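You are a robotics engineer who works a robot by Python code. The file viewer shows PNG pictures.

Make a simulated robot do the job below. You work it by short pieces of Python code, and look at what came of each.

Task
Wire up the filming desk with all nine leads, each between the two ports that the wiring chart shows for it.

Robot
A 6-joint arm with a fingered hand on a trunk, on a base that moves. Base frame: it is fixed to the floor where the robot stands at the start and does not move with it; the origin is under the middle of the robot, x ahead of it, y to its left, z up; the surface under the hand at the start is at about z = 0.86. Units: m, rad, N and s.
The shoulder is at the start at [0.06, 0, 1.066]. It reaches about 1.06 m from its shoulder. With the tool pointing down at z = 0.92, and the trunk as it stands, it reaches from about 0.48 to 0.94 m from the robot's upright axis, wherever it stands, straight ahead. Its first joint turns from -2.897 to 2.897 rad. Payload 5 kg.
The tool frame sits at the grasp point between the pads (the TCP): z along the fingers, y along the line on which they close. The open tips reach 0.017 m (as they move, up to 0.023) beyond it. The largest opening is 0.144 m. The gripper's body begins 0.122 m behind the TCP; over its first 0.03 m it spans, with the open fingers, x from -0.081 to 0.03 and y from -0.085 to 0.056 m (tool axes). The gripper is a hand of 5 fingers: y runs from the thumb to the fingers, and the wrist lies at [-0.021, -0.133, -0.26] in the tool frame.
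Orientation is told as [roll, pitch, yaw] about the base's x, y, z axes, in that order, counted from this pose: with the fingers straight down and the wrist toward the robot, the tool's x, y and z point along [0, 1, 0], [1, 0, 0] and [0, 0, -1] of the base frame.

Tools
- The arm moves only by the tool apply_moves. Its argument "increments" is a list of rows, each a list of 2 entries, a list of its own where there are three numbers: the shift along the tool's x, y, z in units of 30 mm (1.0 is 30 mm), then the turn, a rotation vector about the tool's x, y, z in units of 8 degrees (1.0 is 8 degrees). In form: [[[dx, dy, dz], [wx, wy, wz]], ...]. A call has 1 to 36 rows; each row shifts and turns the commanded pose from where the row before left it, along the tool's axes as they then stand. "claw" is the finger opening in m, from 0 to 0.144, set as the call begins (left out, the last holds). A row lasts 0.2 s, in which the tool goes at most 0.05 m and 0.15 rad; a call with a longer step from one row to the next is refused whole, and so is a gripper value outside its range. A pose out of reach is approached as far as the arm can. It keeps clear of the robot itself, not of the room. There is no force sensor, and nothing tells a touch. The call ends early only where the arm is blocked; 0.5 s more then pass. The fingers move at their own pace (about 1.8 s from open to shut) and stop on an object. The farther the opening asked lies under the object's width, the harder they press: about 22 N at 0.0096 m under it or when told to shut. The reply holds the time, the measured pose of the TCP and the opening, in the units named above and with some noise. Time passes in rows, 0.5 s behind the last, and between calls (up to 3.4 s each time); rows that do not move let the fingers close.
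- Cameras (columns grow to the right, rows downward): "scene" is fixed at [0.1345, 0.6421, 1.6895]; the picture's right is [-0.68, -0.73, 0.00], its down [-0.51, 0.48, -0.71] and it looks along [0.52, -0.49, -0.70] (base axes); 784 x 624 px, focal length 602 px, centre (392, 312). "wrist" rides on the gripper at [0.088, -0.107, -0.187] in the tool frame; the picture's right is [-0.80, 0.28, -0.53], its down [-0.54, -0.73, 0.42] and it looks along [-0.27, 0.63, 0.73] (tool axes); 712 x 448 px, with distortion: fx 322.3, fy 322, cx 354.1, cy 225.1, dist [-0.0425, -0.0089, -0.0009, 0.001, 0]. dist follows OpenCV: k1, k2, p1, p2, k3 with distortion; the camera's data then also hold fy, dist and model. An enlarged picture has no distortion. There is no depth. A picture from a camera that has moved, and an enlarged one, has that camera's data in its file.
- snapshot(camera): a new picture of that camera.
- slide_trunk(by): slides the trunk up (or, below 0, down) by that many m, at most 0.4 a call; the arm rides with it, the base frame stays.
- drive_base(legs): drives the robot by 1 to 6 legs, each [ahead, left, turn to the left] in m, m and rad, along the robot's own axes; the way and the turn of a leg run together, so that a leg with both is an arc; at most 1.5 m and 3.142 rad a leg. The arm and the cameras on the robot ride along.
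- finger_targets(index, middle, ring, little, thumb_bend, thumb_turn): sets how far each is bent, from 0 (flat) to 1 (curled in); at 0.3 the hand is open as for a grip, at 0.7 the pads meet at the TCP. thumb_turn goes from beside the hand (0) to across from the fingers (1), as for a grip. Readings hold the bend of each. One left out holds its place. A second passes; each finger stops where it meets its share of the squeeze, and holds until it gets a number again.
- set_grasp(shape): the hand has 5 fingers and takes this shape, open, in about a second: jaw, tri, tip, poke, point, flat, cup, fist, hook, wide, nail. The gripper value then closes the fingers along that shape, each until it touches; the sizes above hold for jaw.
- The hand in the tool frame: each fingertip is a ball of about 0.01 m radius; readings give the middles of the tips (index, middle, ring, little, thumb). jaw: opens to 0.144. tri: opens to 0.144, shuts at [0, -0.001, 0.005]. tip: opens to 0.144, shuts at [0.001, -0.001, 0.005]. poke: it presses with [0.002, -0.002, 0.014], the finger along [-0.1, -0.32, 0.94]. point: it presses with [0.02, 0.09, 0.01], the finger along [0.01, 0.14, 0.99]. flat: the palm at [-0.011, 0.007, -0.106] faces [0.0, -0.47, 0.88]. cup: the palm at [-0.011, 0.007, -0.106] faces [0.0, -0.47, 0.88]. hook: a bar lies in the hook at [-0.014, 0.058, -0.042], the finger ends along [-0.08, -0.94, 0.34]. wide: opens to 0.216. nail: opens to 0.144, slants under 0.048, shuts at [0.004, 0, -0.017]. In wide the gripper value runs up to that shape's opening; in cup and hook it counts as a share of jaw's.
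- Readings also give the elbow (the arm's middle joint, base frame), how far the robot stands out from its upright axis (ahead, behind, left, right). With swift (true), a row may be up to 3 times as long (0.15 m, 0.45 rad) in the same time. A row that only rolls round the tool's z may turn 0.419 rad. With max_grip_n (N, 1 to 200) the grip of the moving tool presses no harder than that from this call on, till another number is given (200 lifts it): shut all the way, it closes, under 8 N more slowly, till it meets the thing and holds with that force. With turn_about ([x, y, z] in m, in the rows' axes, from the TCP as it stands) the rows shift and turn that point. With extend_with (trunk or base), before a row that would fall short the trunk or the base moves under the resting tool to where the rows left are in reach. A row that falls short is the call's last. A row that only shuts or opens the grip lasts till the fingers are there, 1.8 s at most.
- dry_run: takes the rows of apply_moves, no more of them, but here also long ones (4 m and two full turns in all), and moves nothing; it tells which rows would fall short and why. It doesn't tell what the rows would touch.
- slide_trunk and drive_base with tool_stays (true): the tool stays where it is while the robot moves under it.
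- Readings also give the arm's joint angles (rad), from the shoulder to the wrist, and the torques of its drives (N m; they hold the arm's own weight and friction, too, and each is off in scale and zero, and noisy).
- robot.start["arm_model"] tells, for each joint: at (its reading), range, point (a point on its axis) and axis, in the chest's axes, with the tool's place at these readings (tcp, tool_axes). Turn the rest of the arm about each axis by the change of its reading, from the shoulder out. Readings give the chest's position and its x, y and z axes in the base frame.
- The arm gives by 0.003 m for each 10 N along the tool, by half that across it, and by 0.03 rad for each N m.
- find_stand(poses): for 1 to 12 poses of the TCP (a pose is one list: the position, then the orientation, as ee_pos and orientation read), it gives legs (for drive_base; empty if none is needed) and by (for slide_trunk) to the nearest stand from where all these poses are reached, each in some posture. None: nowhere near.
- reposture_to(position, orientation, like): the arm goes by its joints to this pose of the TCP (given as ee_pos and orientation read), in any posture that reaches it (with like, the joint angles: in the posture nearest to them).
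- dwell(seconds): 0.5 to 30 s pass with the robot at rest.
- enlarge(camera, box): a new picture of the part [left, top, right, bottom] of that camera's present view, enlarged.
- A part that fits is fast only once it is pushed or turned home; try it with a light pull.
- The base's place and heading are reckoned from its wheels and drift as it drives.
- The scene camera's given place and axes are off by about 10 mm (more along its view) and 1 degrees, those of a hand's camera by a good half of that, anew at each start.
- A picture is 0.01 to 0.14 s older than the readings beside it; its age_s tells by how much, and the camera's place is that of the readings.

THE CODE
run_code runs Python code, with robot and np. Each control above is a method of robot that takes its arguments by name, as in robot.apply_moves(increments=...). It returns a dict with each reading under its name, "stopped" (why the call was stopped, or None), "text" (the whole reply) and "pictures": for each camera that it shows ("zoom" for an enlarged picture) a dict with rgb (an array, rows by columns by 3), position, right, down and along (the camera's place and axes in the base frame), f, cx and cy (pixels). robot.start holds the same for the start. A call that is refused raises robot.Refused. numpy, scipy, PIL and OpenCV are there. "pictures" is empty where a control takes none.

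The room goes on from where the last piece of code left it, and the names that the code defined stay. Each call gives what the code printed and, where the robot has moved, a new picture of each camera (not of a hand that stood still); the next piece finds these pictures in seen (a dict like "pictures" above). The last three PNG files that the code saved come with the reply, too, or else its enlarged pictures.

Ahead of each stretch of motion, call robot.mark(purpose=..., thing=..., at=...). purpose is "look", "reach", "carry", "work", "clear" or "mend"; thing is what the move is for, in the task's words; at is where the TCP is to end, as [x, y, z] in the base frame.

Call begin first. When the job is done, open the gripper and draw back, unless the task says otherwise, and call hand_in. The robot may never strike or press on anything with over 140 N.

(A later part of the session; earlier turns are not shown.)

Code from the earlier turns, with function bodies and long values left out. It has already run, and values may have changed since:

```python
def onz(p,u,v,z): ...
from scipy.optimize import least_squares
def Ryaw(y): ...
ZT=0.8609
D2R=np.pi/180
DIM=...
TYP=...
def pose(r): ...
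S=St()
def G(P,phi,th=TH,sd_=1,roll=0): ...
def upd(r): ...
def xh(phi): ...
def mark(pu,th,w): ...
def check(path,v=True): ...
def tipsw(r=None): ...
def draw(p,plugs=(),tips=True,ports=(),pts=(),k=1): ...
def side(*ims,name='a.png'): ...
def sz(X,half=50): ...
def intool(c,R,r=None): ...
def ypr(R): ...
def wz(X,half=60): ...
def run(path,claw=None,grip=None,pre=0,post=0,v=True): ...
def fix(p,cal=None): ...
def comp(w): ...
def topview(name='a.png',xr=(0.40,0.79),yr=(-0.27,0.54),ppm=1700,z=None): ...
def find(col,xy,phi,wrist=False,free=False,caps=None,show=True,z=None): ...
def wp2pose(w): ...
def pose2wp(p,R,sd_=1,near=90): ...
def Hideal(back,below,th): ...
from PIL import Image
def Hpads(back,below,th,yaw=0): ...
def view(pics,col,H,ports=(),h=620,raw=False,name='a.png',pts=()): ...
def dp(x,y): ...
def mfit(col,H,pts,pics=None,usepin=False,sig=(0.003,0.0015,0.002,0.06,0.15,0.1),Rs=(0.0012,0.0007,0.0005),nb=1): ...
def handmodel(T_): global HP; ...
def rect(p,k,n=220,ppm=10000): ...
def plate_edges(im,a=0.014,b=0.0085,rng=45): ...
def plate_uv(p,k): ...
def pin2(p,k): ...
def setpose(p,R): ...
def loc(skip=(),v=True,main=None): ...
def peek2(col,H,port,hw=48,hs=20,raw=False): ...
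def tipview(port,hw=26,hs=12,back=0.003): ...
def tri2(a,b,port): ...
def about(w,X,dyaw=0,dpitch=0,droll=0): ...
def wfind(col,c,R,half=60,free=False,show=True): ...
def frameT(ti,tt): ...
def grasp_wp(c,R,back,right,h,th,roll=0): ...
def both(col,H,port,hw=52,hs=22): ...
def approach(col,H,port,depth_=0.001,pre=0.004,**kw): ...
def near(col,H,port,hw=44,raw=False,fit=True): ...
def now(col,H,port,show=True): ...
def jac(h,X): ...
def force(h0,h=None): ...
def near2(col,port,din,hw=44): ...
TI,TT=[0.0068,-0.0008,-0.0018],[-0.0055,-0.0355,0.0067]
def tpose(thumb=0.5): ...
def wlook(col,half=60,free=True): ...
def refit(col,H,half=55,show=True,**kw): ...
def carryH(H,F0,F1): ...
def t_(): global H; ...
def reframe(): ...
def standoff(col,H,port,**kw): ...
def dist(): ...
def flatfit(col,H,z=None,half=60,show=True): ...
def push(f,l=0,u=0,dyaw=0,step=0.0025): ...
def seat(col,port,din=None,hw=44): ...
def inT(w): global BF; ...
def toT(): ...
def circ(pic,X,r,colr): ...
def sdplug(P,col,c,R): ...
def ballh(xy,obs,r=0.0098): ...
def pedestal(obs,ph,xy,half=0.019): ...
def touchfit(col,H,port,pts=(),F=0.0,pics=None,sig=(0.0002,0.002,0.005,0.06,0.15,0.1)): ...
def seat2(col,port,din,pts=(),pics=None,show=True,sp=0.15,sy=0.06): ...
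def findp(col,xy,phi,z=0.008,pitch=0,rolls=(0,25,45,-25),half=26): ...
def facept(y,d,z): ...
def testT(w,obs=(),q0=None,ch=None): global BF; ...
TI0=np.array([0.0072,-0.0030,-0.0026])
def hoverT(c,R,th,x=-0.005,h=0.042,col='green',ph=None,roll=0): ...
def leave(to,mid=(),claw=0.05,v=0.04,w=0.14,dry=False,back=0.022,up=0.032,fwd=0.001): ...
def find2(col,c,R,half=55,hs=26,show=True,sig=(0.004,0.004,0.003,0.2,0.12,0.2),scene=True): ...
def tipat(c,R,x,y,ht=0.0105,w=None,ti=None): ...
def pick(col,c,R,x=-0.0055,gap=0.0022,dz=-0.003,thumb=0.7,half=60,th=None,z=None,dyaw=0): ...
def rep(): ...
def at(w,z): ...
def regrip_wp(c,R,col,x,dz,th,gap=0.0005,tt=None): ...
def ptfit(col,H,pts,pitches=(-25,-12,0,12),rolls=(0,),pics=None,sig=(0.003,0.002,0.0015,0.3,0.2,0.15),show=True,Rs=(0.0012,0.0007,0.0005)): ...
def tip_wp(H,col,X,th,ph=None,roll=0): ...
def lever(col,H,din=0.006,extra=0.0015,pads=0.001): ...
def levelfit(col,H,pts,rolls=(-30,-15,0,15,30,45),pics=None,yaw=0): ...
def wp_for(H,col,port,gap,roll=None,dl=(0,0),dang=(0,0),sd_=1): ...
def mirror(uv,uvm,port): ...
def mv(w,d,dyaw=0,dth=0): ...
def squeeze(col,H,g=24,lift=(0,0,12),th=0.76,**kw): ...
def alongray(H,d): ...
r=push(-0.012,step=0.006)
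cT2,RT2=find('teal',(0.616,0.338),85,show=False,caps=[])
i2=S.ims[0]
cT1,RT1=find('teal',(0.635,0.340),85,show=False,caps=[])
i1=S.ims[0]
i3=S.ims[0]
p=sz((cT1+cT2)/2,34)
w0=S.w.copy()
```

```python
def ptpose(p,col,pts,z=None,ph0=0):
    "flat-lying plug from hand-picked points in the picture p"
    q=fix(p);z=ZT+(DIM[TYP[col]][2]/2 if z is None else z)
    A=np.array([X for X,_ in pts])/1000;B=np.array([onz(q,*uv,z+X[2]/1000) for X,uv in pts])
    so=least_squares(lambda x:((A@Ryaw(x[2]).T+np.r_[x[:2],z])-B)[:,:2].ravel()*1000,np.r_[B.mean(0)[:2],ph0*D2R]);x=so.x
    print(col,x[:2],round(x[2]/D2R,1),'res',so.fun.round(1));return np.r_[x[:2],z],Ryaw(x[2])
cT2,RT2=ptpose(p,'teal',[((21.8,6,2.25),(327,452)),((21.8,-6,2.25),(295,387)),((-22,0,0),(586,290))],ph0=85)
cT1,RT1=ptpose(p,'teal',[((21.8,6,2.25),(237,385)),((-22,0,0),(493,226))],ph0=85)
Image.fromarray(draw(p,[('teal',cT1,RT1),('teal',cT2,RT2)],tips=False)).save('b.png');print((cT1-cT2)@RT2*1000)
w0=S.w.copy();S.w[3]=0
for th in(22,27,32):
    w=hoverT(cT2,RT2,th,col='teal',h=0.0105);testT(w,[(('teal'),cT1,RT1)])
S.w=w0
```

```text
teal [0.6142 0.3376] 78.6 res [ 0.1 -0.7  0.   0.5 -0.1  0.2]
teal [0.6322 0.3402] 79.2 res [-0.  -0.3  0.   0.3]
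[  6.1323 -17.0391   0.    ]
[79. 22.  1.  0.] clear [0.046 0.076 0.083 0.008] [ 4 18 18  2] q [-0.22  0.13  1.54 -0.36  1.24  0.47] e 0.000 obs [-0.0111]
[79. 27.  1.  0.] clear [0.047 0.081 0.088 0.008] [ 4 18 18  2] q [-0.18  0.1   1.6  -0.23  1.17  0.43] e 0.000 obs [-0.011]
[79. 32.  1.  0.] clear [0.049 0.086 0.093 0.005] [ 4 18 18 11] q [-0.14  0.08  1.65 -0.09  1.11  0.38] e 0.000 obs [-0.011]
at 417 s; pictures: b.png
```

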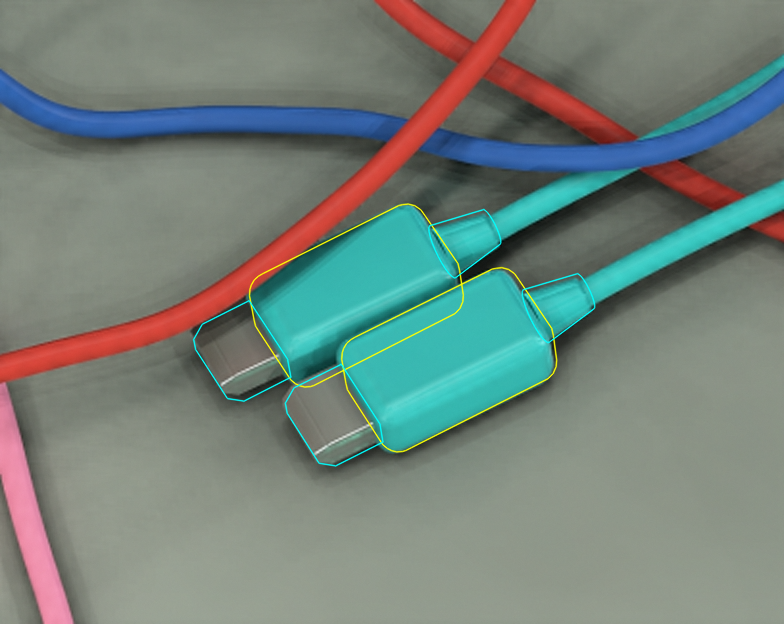

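```python
reframe();ph=78.6
to=inT(G(np.r_[(cT2-0.002*xh(ph)+0.0185*xh(ph+90))[:2],ZT+0.053],ph,27,1,0))
mid=[G([0.65,0.05,ZT+0.125],15,45,1,0),G([0.61,0.24,ZT+0.11],55,34,1,0)]
path=leave(to,mid,dry=True,fwd=0.003)
mark('clear','green lead',path[3]);r=run(path,claw=0.05,grip=10)
S.thing='teal lead';frameT(TI,TT);handmodel(True);mark('reach',S.thing,S.w);r=tpose(0.53)
c,R=cT2,RT2;view([wz(c,60),sz(c,40)],'teal',intool(c,R));print(((tipsw()[[0,4]]-c)@R*1000).round(1))
```

```text
rows 17 clear rack/shelf/chart/table [0.017 0.049 0.058 0.036] [(0, 1), (0, 18), (0, 18), (0, 14)] lim 0.52 q6 0.96 dq 0.18 err 0.0000 [-0.2   0.05  1.55 -0.28  1.28  0.43]
t 421.8 err mm [ 0.5 -1.5 -2.5] mrad [-4. -3.  3.] w 0.0513 tq [-0.28, -19.3, 1.05, -18.3, 0.14, -1.32, -0.22]
t 423.1 [0.0068, 0.02, 0.0038] [0.0, -0.0423, 0.0037]
[[ -5.1 -19.1  32.5]
 [  1.5  40.4  51.1]]
at 423 s; pictures: scene, wrist, a.png
```

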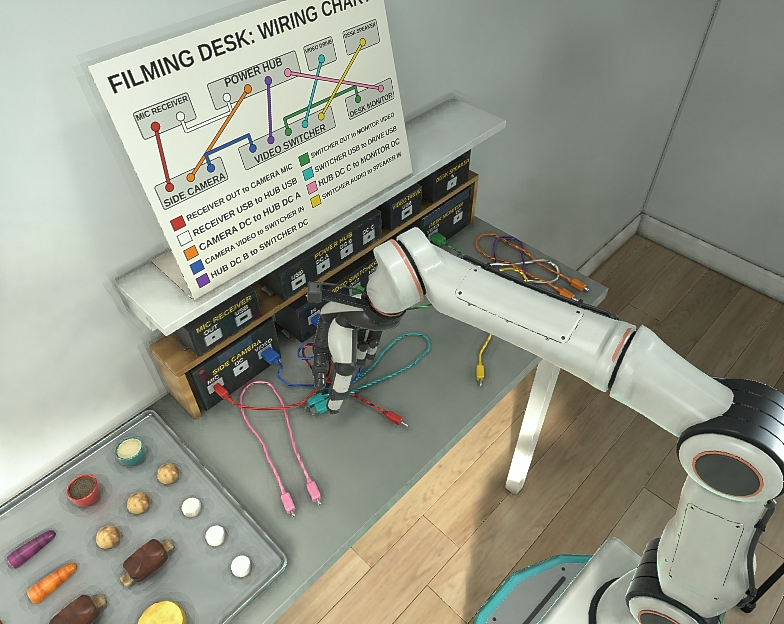

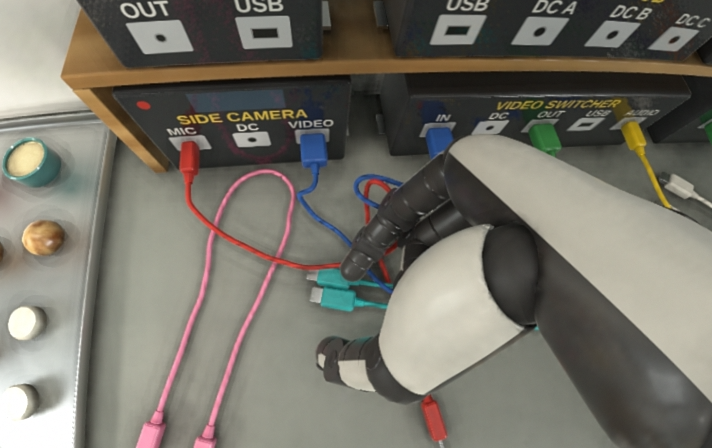

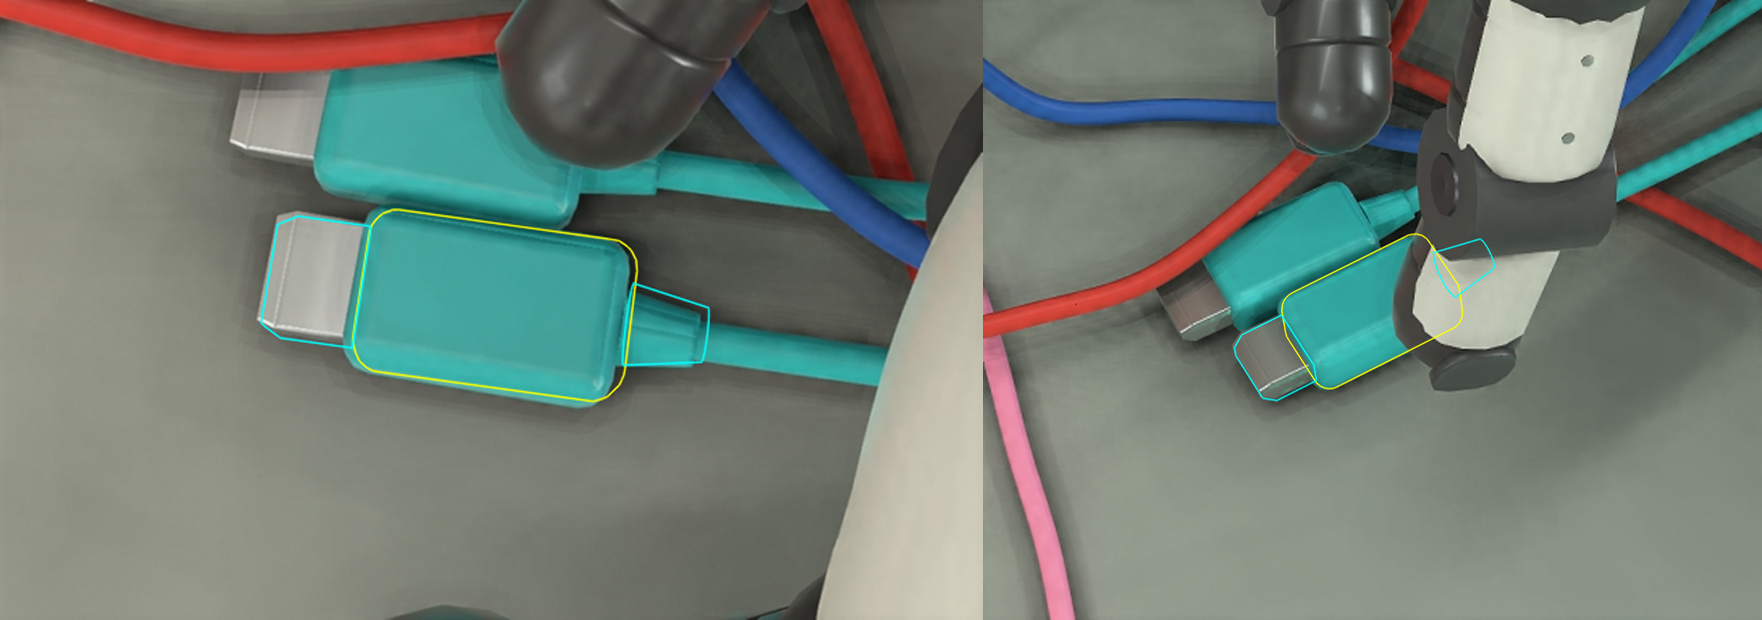

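```python
DIM['usb']=(0.028,0.017,0.012,0.003)
c=cT2+np.array([0,0.0007,0]);R=RT2
def tipto(X,ti=None,w=None):
    "way point that puts the index tip's centre at X"
    w=np.array(S.w if w is None else w,float);p,Ra=pose(S.last);p2,R2=wp2pose(w);Rn=R2@S.R.T@Ra;ti=np.array(S.last['fingertips'][0]) if ti is None else ti
    return pose2wp(X-Rn@ti+(S.p-p),R2,w[5],w[3])
X=c+R@np.array([-0.002,-0.001,0]);X[2]=ZT+0.0195
w=tipto(X,TI0);mark('work',S.thing,w);wa=mv(w,[0,0,14]);print(S.w,w)
path=[S.w+(wa-S.w)*i/4 for i in range(1,5)]+[wa+(w-wa)*f for f in(0.5,0.85,1)];check(path);S.h0=S.last
r=run(path);rep();print(((tipsw()[[0,4]]-c)@R*1000).round(1));view([wz(c,60),sz(c,40)],'teal',intool(c,R))
```

```text
[ 0.5957  0.3393  0.9142 78.6    27.      1.      0.    ] [ 0.5974  0.3405  0.8818 78.6    27.      1.      0.    ]
rows 7 clear rack/shelf/chart/table [0.066 0.088 0.102 0.018] [(3, 4), (0, 8), (0, 8), (6, 2)] lim 0.94 q6 1.19 dq 0.02 err 0.0000 [-0.2   0.06  1.62 -0.25  1.19  0.45]
t 424.9 err mm [ 3.  -0.1 -0. ] mrad [-2. -6.  5.] w 0.0261 tq [-0.49, -19.46, 0.65, -18.25, -0.08, -1.2, -0.21]
424.9 [0.008, -0.0031, -0.0033] [-0.0011, -0.0425, 0.0055] [0.74, 1.0, 1.0, 1.0, 0.55, 1.0] F [-0.2  0.  -1.1] h [23.1 25.3] dist 41.4 0.0261
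[[ 0.3 -3.4 17.1]
 [ 4.  37.8 19.3]]
at 425 s; pictures: scene, wrist, a.png
```

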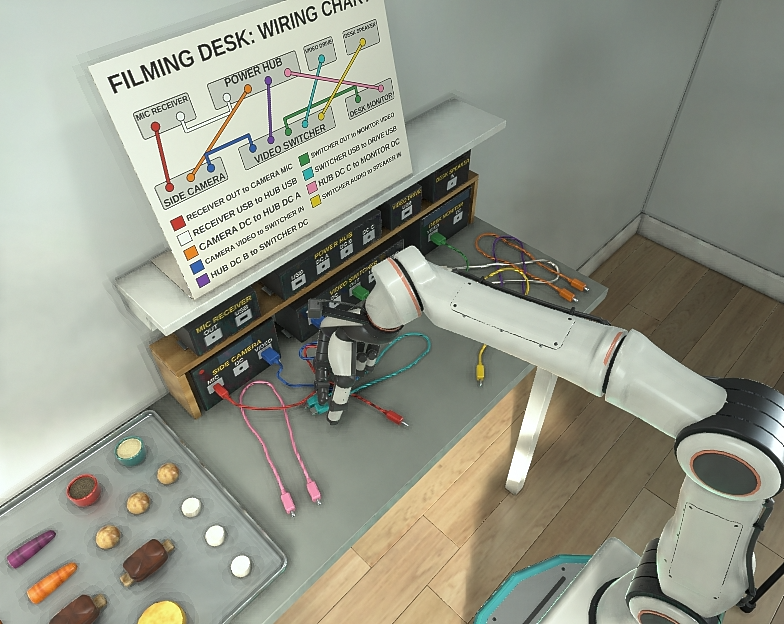

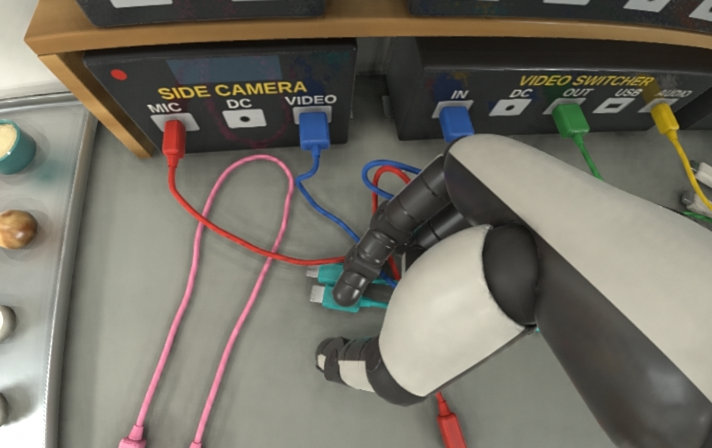

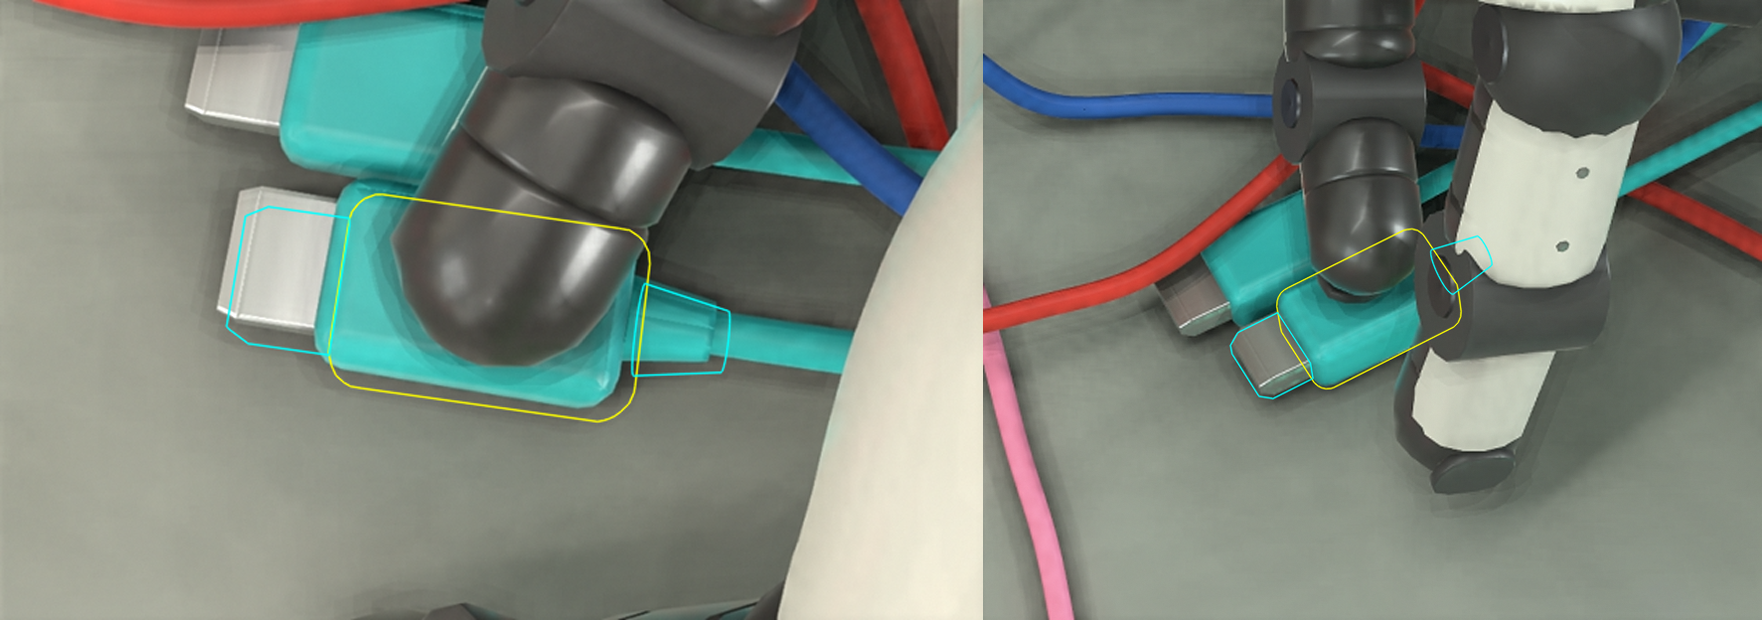

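```python
L_=xh(78.6+90)*1000;w0=S.w.copy();F_=xh(78.6)*1000
path=[mv(w0,-0.005*L_-0.001*F_+[0,0,-1.5]),mv(w0,-0.0055*L_-0.001*F_+[0,0,-4.2])]+[mv(w0,k*L_-0.001*F_+[0,0,-4.2]) for k in(-0.002,0.005,0.013,0.020,0.023)];check(path)
r=run(path);rep();c=cT2+0.02*xh(168.6);view([wz(c,70),sz(c,44)],'teal',intool(c,R),raw=True)
```

```text
rows 7 clear rack/shelf/chart/table [0.061 0.095 0.103 0.013] [(1, 4), (1, 18), (1, 18), (1, 2)] lim 0.86 q6 1.17 dq 0.02 err 0.0000 [-0.22 -0.    1.7  -0.25  1.17  0.48]
t 426.9 err mm [ 3.4 -1.2 -0.4] mrad [-2. -9.  0.] w 0.0282 tq [-0.63, -16.32, 0.9, -17.35, 0.03, -1.07, -0.32]
426.9 [0.0072, -0.0013, -0.0018] [-0.0013, -0.0419, 0.0046] [0.74, 1.0, 1.0, 1.0, 0.55, 1.0] F [ 0.6  1.5 -4.7] h [16.3 21.1] dist 42.0 0.0282
at 427 s; pictures: scene, wrist, a.png
```

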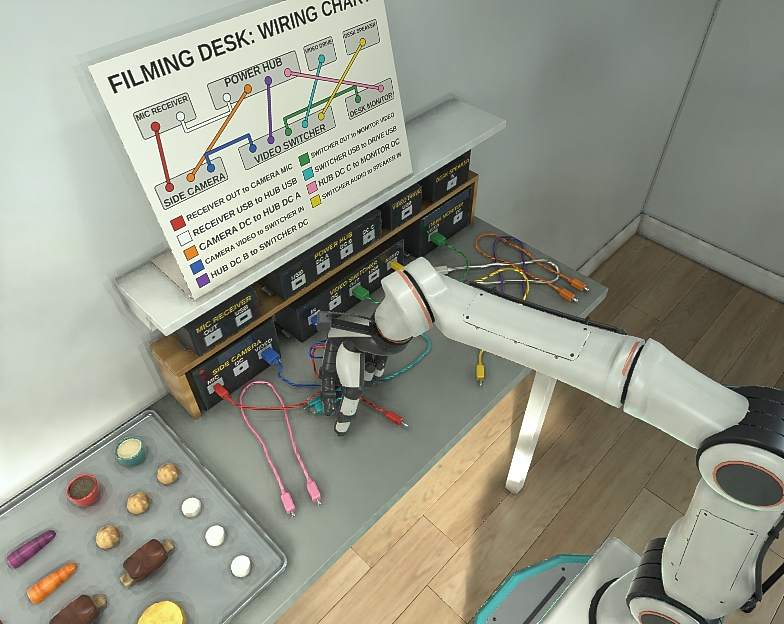

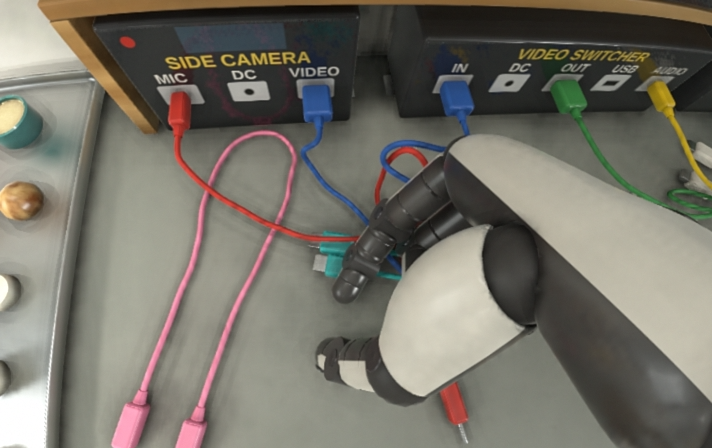

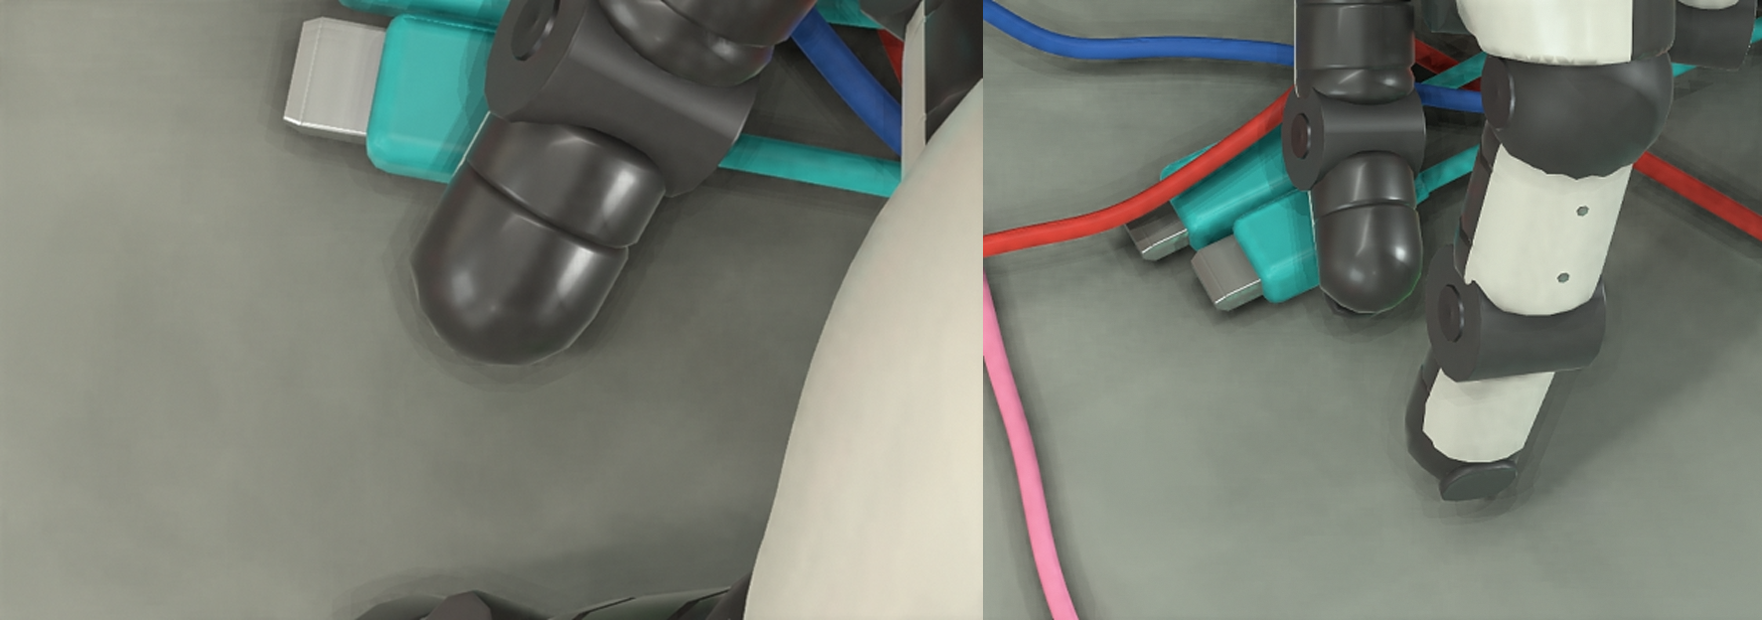

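```python
c=cT2;X=c+R@np.array([-0.026,-0.010,0]);X[2]=ZT+0.027;w=tipto(X);mark('mend',S.thing,w)
w0=S.w.copy();path=[mv(w0,[0,0,9]),(mv(w0,[0,0,13])*0.6+0.4*mv(w,[0,0,2])),(mv(w0,[0,0,13])*0.15+0.85*mv(w,[0,0,2])),w];check(path)
r=run(path);rep();print(((tipsw()[[0,4]]-c)@R*1000).round(1));view([wz(c-0.01*xh(78),70),sz(c-0.01*xh(78),40)],'teal',intool(c,R))
```

```text
rows 4 clear rack/shelf/chart/table [0.067 0.096 0.111 0.022] [(3, 4), (3, 8), (3, 18), (0, 2)] lim 0.89 q6 1.19 dq 0.04 err 0.0000 [-0.15  0.04  1.62 -0.23  1.21  0.38]
t 428.2 err mm [ 1.8 -1.9 -0.9] mrad [-4. -3.  6.] w 0.032 tq [0.38, -19.77, 0.21, -18.45, 0.06, -1.31, -0.1]
428.2 [0.009, 0.0029, 0.0007] [-0.0013, -0.0419, 0.0046] [0.73, 1.0, 1.0, 1.0, 0.55, 1.0] F [ 0.3  0.1 -0.5] h [23.5 31.5] dist 46.1 0.032
[[-25.1 -12.5  17.5]
 [-23.5  32.9  25.5]]
at 428 s; pictures: scene, wrist, a.png
```

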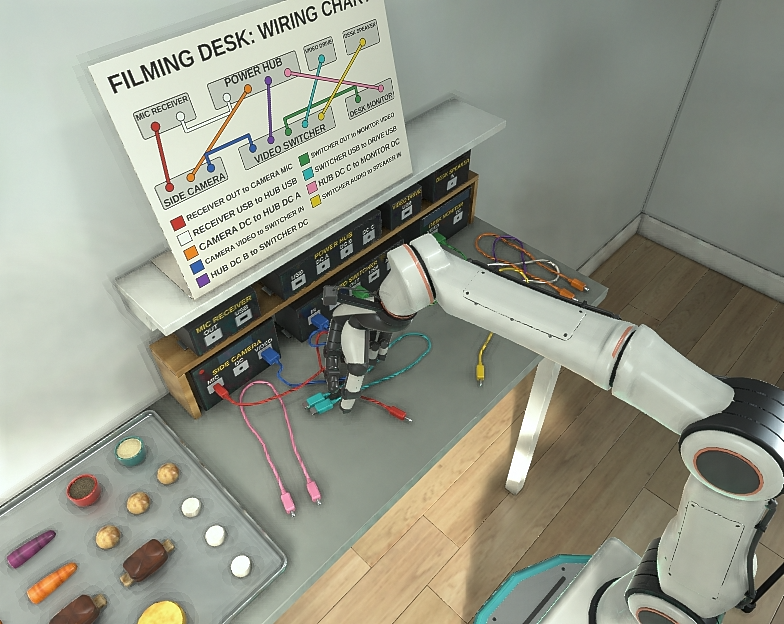

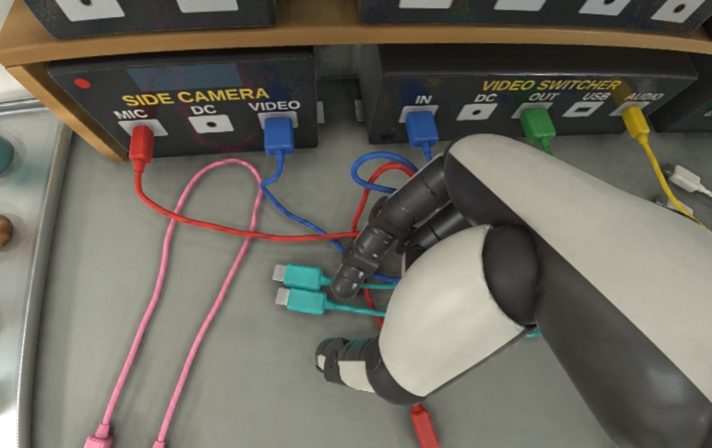

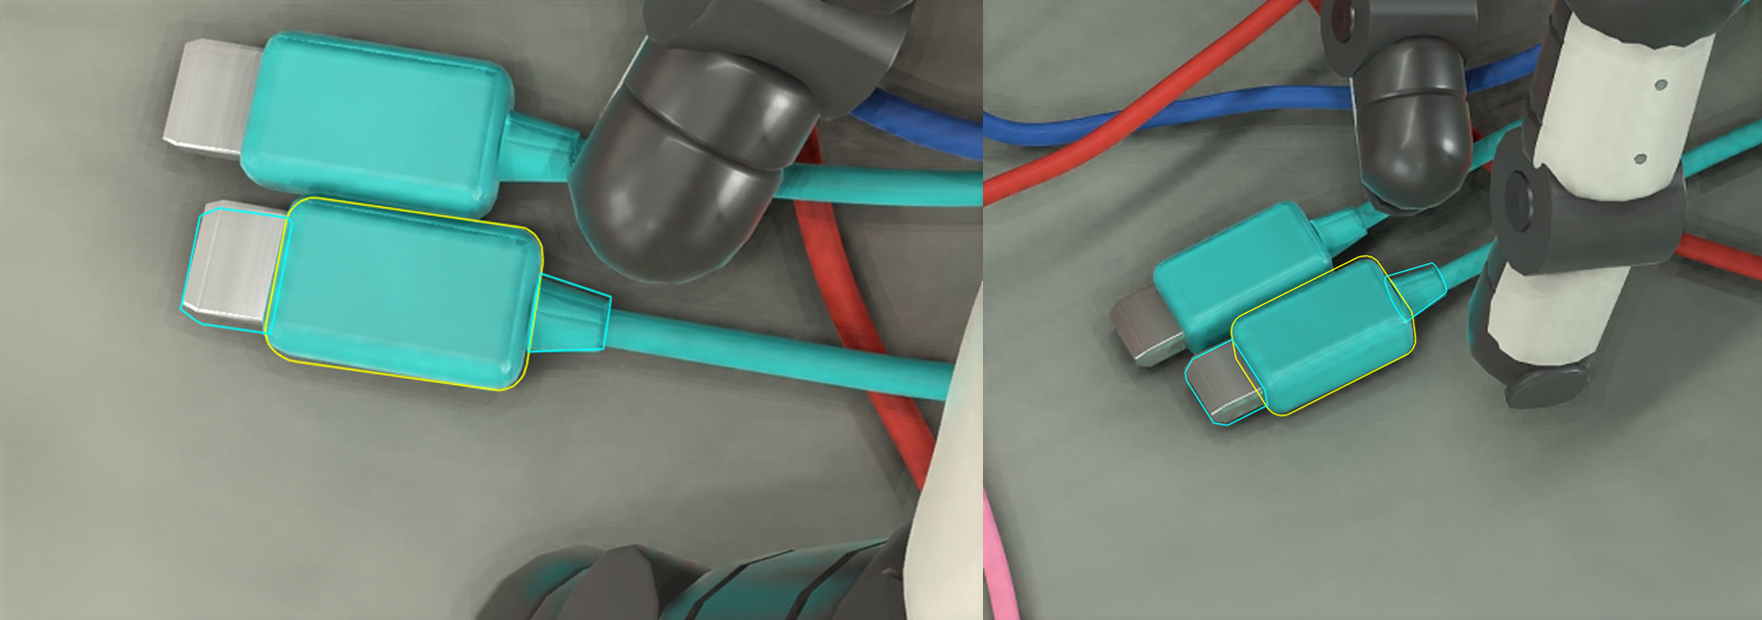

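```python
X=np.array([0.65,0.28,ZT+0.02]);a=sz(X,75);b=wz(X,120);side(a['rgb'],b['rgb']) if False else None
view([a,b],'teal',intool(c,R),raw=True,h=700);print(((tipsw()-np.array([0,0,ZT]))*1000).round(0))
```

```text
[[622. 311.  24.]
 [611. 259.  92.]
 [598. 239.  90.]
 [591. 223.  91.]
 [577. 321.  31.]]
at 428 s; pictures: a.png
```

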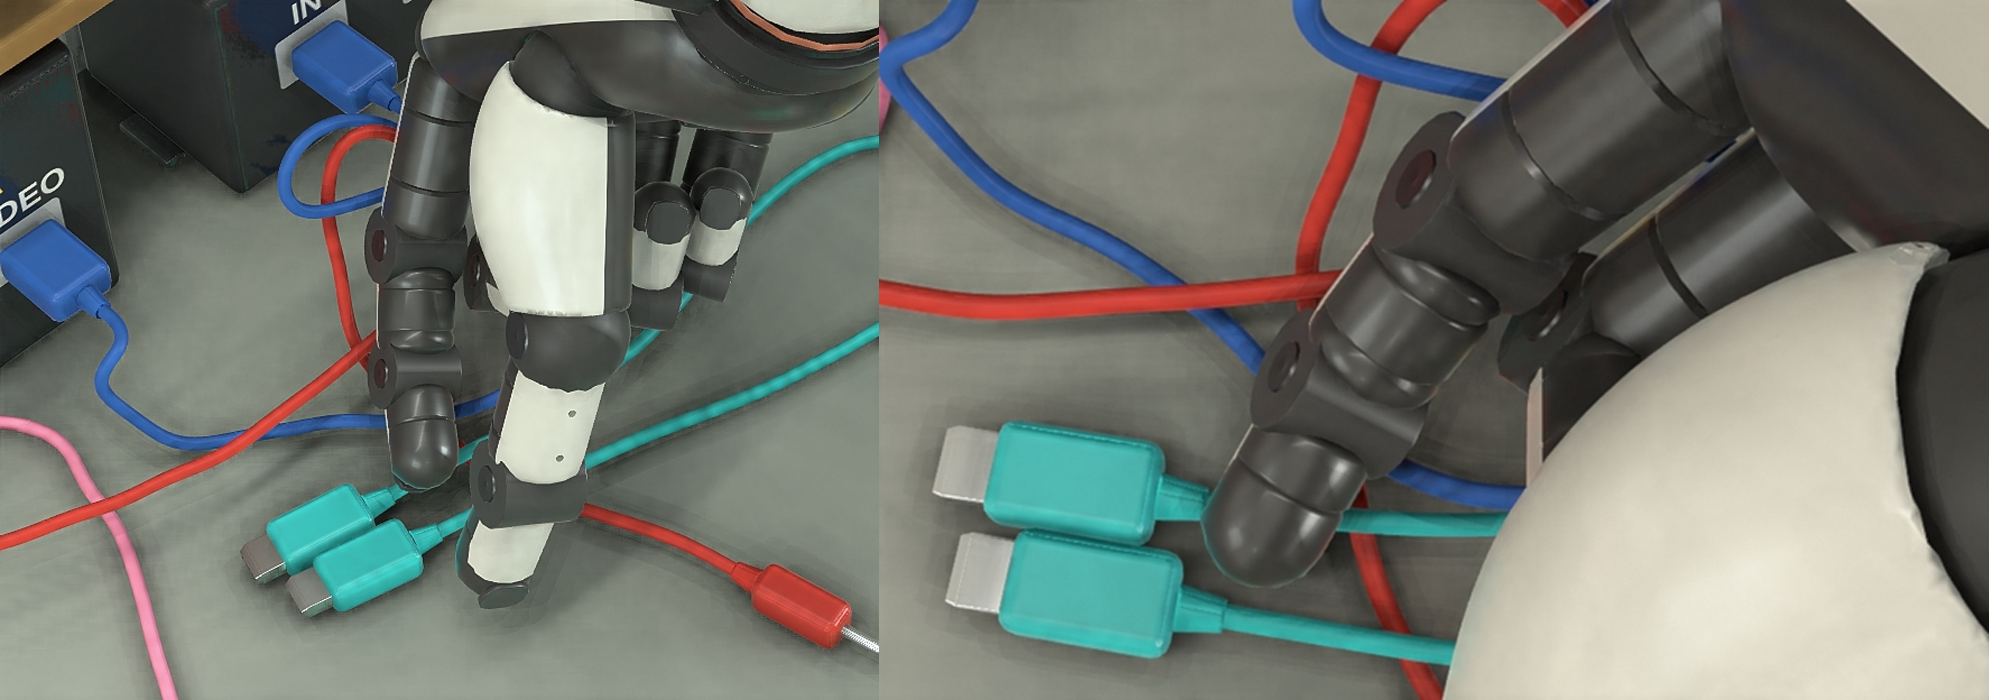

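```python
def tp(x,y,h,c_=None,R_=None,w=None):
    X=(cT2 if c_ is None else c_)+(RT2 if R_ is None else R_)@np.array([x,y,0])/1000;X[2]=ZT+h/1000;return tipto(X,w=w)
path=[tp(-25,-10,17),tp(-25,-9,12),tp(-24.5,-4,11.5),tp(-23,4,11.5),tp(-20,11,11.5),tp(-17,15,11.5)];check(path);mark('work',S.thing,path[-1]);S.h0=S.last
r=run(path);rep();c=cT2+0.01*xh(168.6);view([wz(c,70),sz(c,40)],'teal',intool(c,R),raw=True)
```

```text
rows 6 clear rack/shelf/chart/table [0.069 0.102 0.112 0.012] [(0, 4), (0, 8), (1, 18), (2, 2)] lim 0.84 q6 1.17 dq 0.02 err 0.0000 [-0.18 -0.02  1.72 -0.23  1.17  0.44]
t 429.8 err mm [ 2.5 -3.  -0.8] mrad [-4. -7.  1.] w 0.032 tq [-0.63, -16.85, 0.58, -18.22, 0.08, -0.98, -0.33]
429.8 [0.009, 0.0029, 0.0007] [-0.0013, -0.0419, 0.0046] [0.73, 1.0, 1.0, 1.0, 0.55, 1.0] F [-0.4  1.1 -2.6] h [11.6 19.4] dist 46.1 0.032
at 430 s; pictures: scene, wrist, a.png
```

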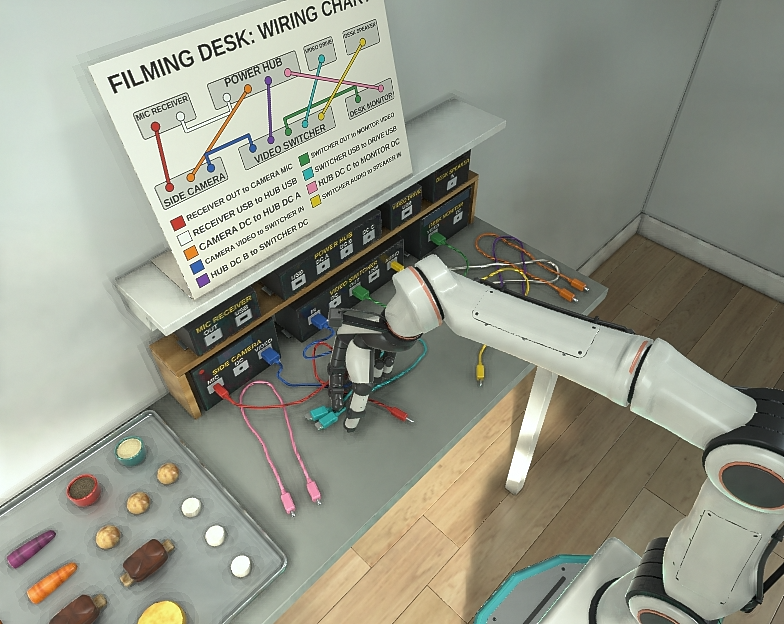

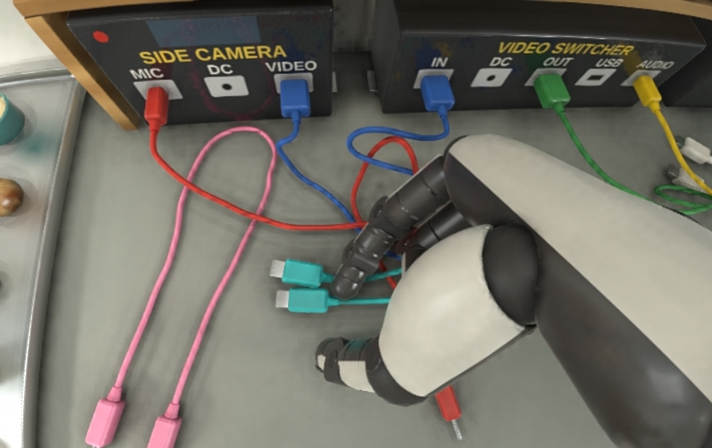

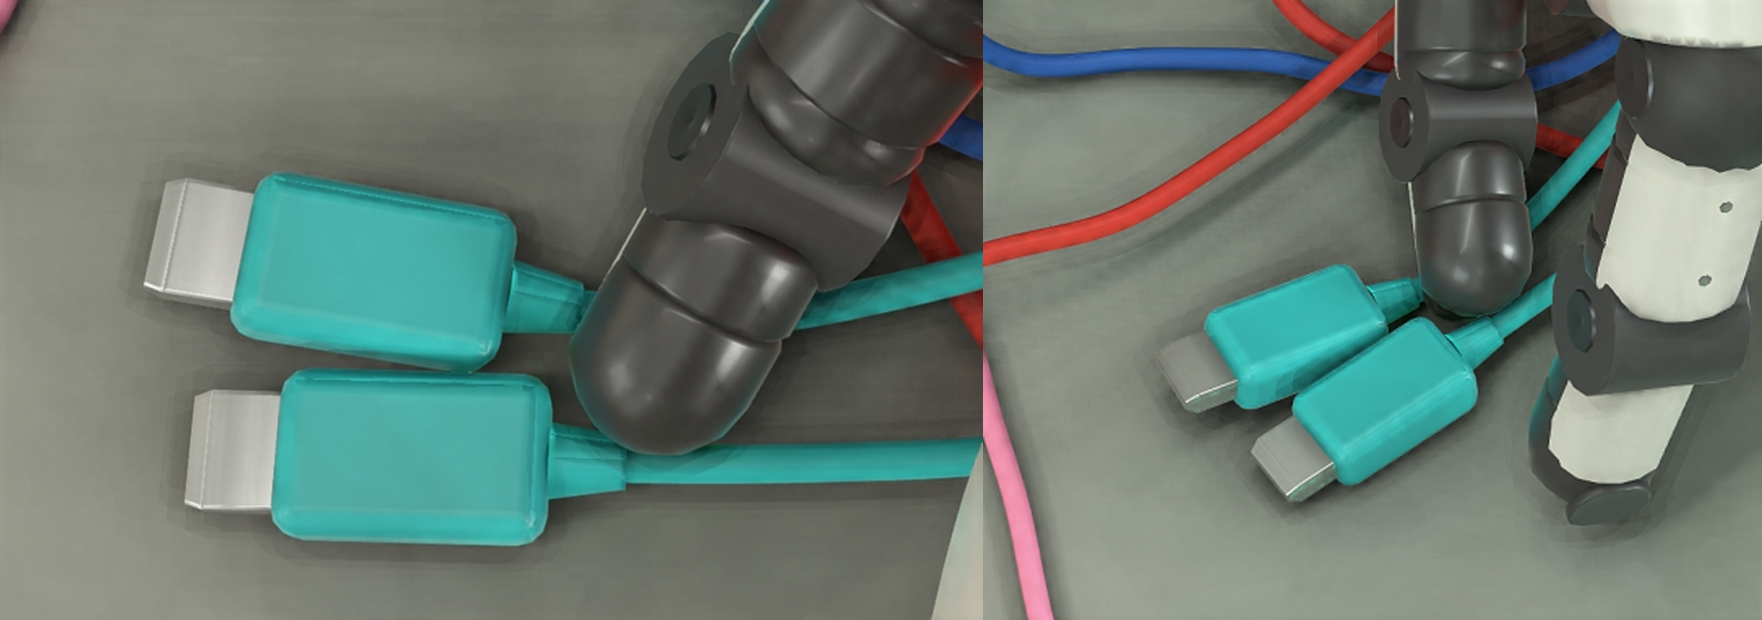

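```python
a=S.pics[1];c2,R2=ptpose(a,'teal',[((21.8,6,2.25),dp(1294,492)[1]),((21.8,-6,2.25),dp(1262,432)[1]),((-22,0,0),dp(1497,325)[1])],ph0=85)
print((c2-cT2)@RT2*1000,((tipsw()[[0,4]]-c2)@R2*1000).round(1))
x0,y0=((tipsw()[0]-cT2)@RT2*1000)[:2];print(x0,y0);w0=S.w.copy();L_=xh(168.6)*1000;F_=xh(78.6)*1000
path=[mv(w0,-k*L_) for k in(0.005,0.013,0.022,0.028)];path+=[mv(w0,-0.027*L_+[0,0,7]),mv(w0,-0.019*L_+0.008*F_+[0,0,14]),mv(w0,-0.013*L_+0.015*F_+[0,0,15])];check(path)
r=run(path);rep();c=c2;view([wz(c,70),sz(c,40)],'teal',intool(c2,R2))
```

```text
teal [0.5888 0.3485] 85.5 res [ 0.5 -1.4 -0.2  1.1 -0.3  0.3]
[ 5.7183 27.1504  0.    ] [[-25.1 -10.2   5.6]
 [-18.   34.7  13.4]]
-18.005330538343816 14.065098472866243
rows 7 clear rack/shelf/chart/table [0.065 0.098 0.106 0.012] [(3, 4), (4, 8), (3, 18), (0, 2)] lim 0.86 q6 1.17 dq 0.03 err 0.0000 [-0.2   0.03  1.63 -0.26  1.21  0.45]
t 431.8 err mm [ 1.6 -0.9 -0.7] mrad [-3. -5.  2.] w 0.032 tq [0.23, -18.23, 0.61, -19.26, 0.1, -1.14, -0.24]
431.8 [0.009, 0.0029, 0.0007] [-0.0013, -0.0419, 0.0046] [0.73, 1.0, 1.0, 1.0, 0.55, 1.0] F [-0.3  0.2 -0.2] h [26.7 34.6] dist 46.1 0.032
at 432 s; pictures: scene, wrist, a.png
```

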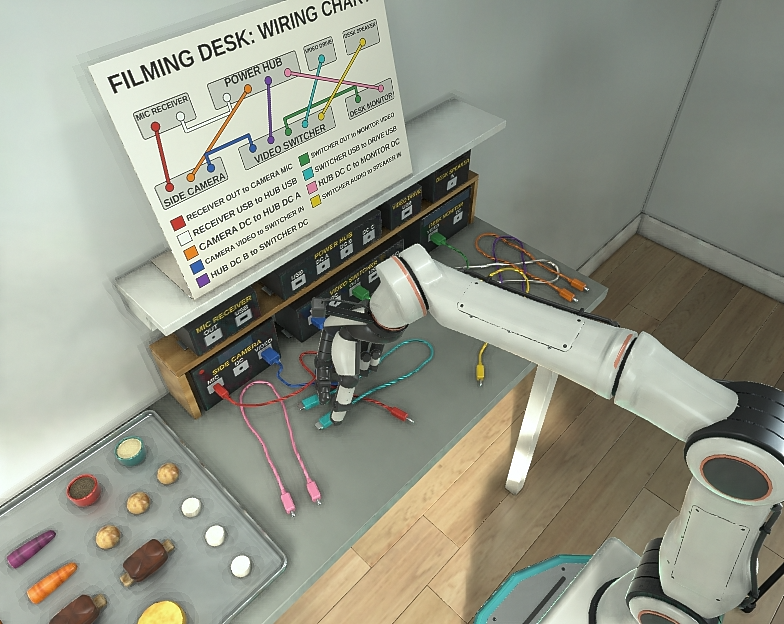

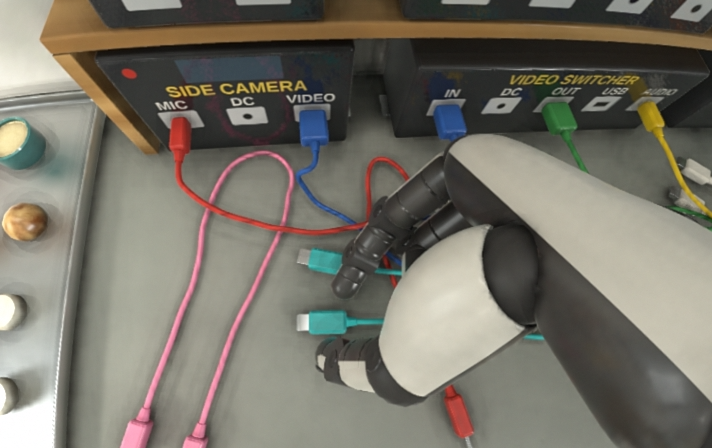

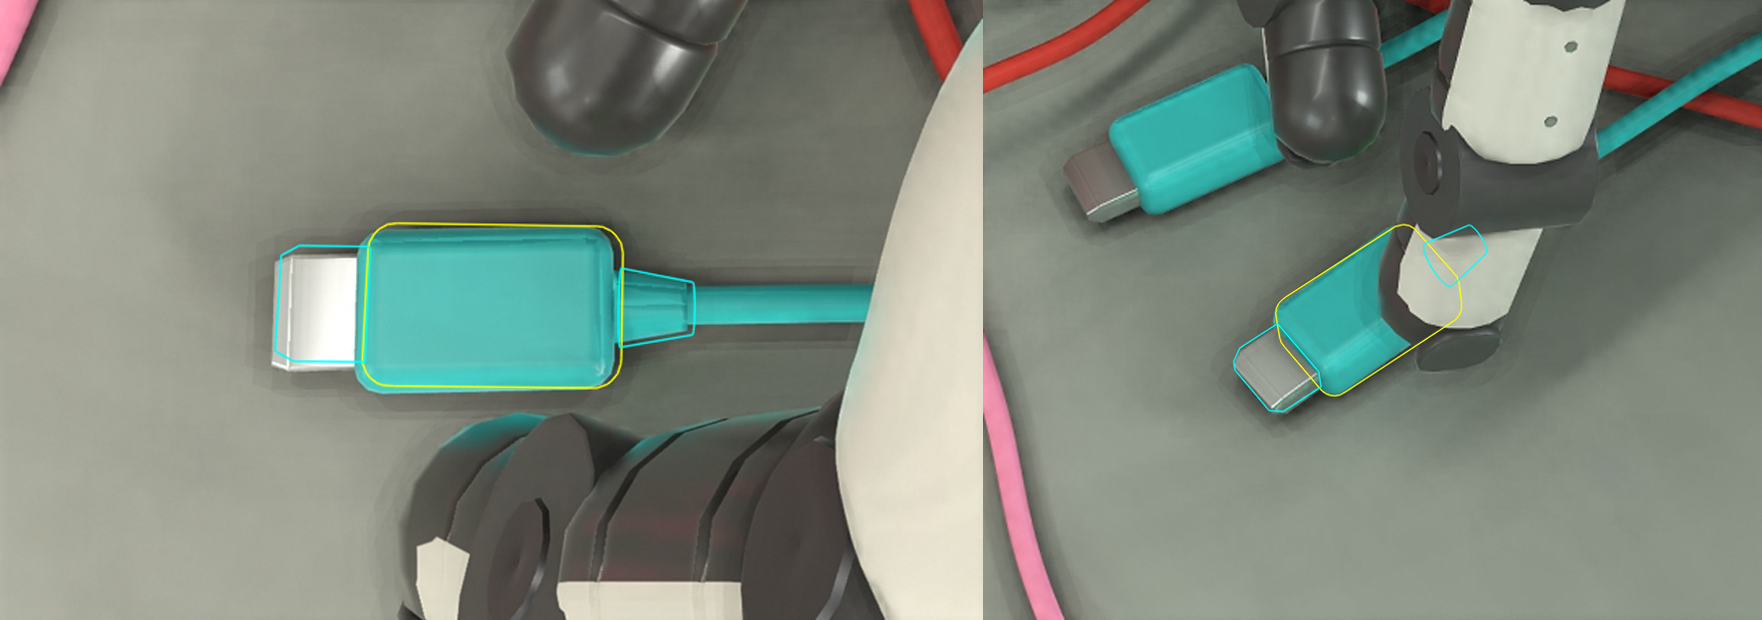

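```python
c,R=wfind('teal',c2,R2,show=False)
def pick2(col,c,R,x=-0.0055,gap=0.0022,dz=-0.003,thumb=0.7,half=60,th=None,tt=None,z=None):
    "as pick, with the index as it stands; the pinch line is set level"
    ti=np.array(S.last['fingertips'][0]);hw=DIM[TYP[col]][1]/2
    tt=np.array([-0.005,ti[1]-0.0145-2*hw,0.0072]) if tt is None else np.array(tt);th=S.w[4] if th is None else th
    frameT(ti,tt);ph=ypr(R)[0];ph+=360*round((S.w[3]-ph)/360);d=np.linalg.norm(ti-tt)
    P=c+x*xh(ph)+xh(ph+90)*(d/2-hw-0.0095-gap);P[2]=ZT+0.0103;w=comp(G(P,ph,th,1,0));w[2]+=dz
    mark('reach',S.thing,w);wa=w.copy();wa[2]=min(S.w[2],w[2]+0.017)
    path=[(S.w+wa)/2,wa]+[wa+(w-wa)*f for f in(0.45,0.8,0.95,1)];check(path);S.h0=h0=S.last
    r=run(path);print(force(h0)[0],(1000*(tipsw()[[0,4],2]-ZT)).round(1),r['fingertips'][0])
    r=robot.finger_targets(thumb_bend=thumb);upd(r);rep()
    return flatfit(col,intool(c-gap*xh(ph+90)*1.5,R),z=z,half=half)
H=pick2('teal',c,R,x=-0.0065)
```

```text
fit d [-0.1 -0.1 -0.4] [-0.   0.2  0. ] +- [0.2 0.1 1.2] [1.  1.1 0.4] n [97, 82] rms 0.07
teal [0.5883 0.3492 0.8674] h 6.2 [87.2  0.3 -0. ]
tips in plug frame [[-11.2, -23.9, 20.5], [-2.8, 20.7, 28.5]]
rows 6 clear rack/shelf/chart/table [0.075 0.102 0.117 0.008] [(1, 4), (1, 8), (1, 8), (5, 2)] lim 0.90 q6 1.18 dq 0.04 err 0.0000 [-0.21  0.04  1.66 -0.23  1.18  0.39]
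t 433.2 err mm [ 1.4 -2.6 -1.1] mrad [-2. -4. -3.] w 0.0301 tq [-0.34, -16.75, 0.57, -16.58, 0.21, -0.95, -0.31]
[-0.   1.5 -4.1] [10. 15.] [0.0092, -0.0006, -0.0014]
434.7 [0.009, 0.0023, -0.0013] [-0.0015, -0.029, 0.0068] [0.73, 1.0, 1.0, 1.0, 0.69, 1.0] F [ 2.   0.  -5.8] h [11.1 11. ] dist 34.0 0.0194
fit d [-0.1 -0.1 -0.3] [-0.3  0.3 -0. ] +- [0.2 0.2 1.1] [1.4 1.7 0.8] n [54, 81] rms 0.07
teal [0.5921 0.3483 0.867 ] h 5.8 [88.5  0.5 -0.4]
tips in plug frame (mm) [[-7.8, -16.5, 5.1], [-3.2, 17.1, 5.2]]
tilt 27.7
at 435 s; pictures: scene, wrist, a.png
```

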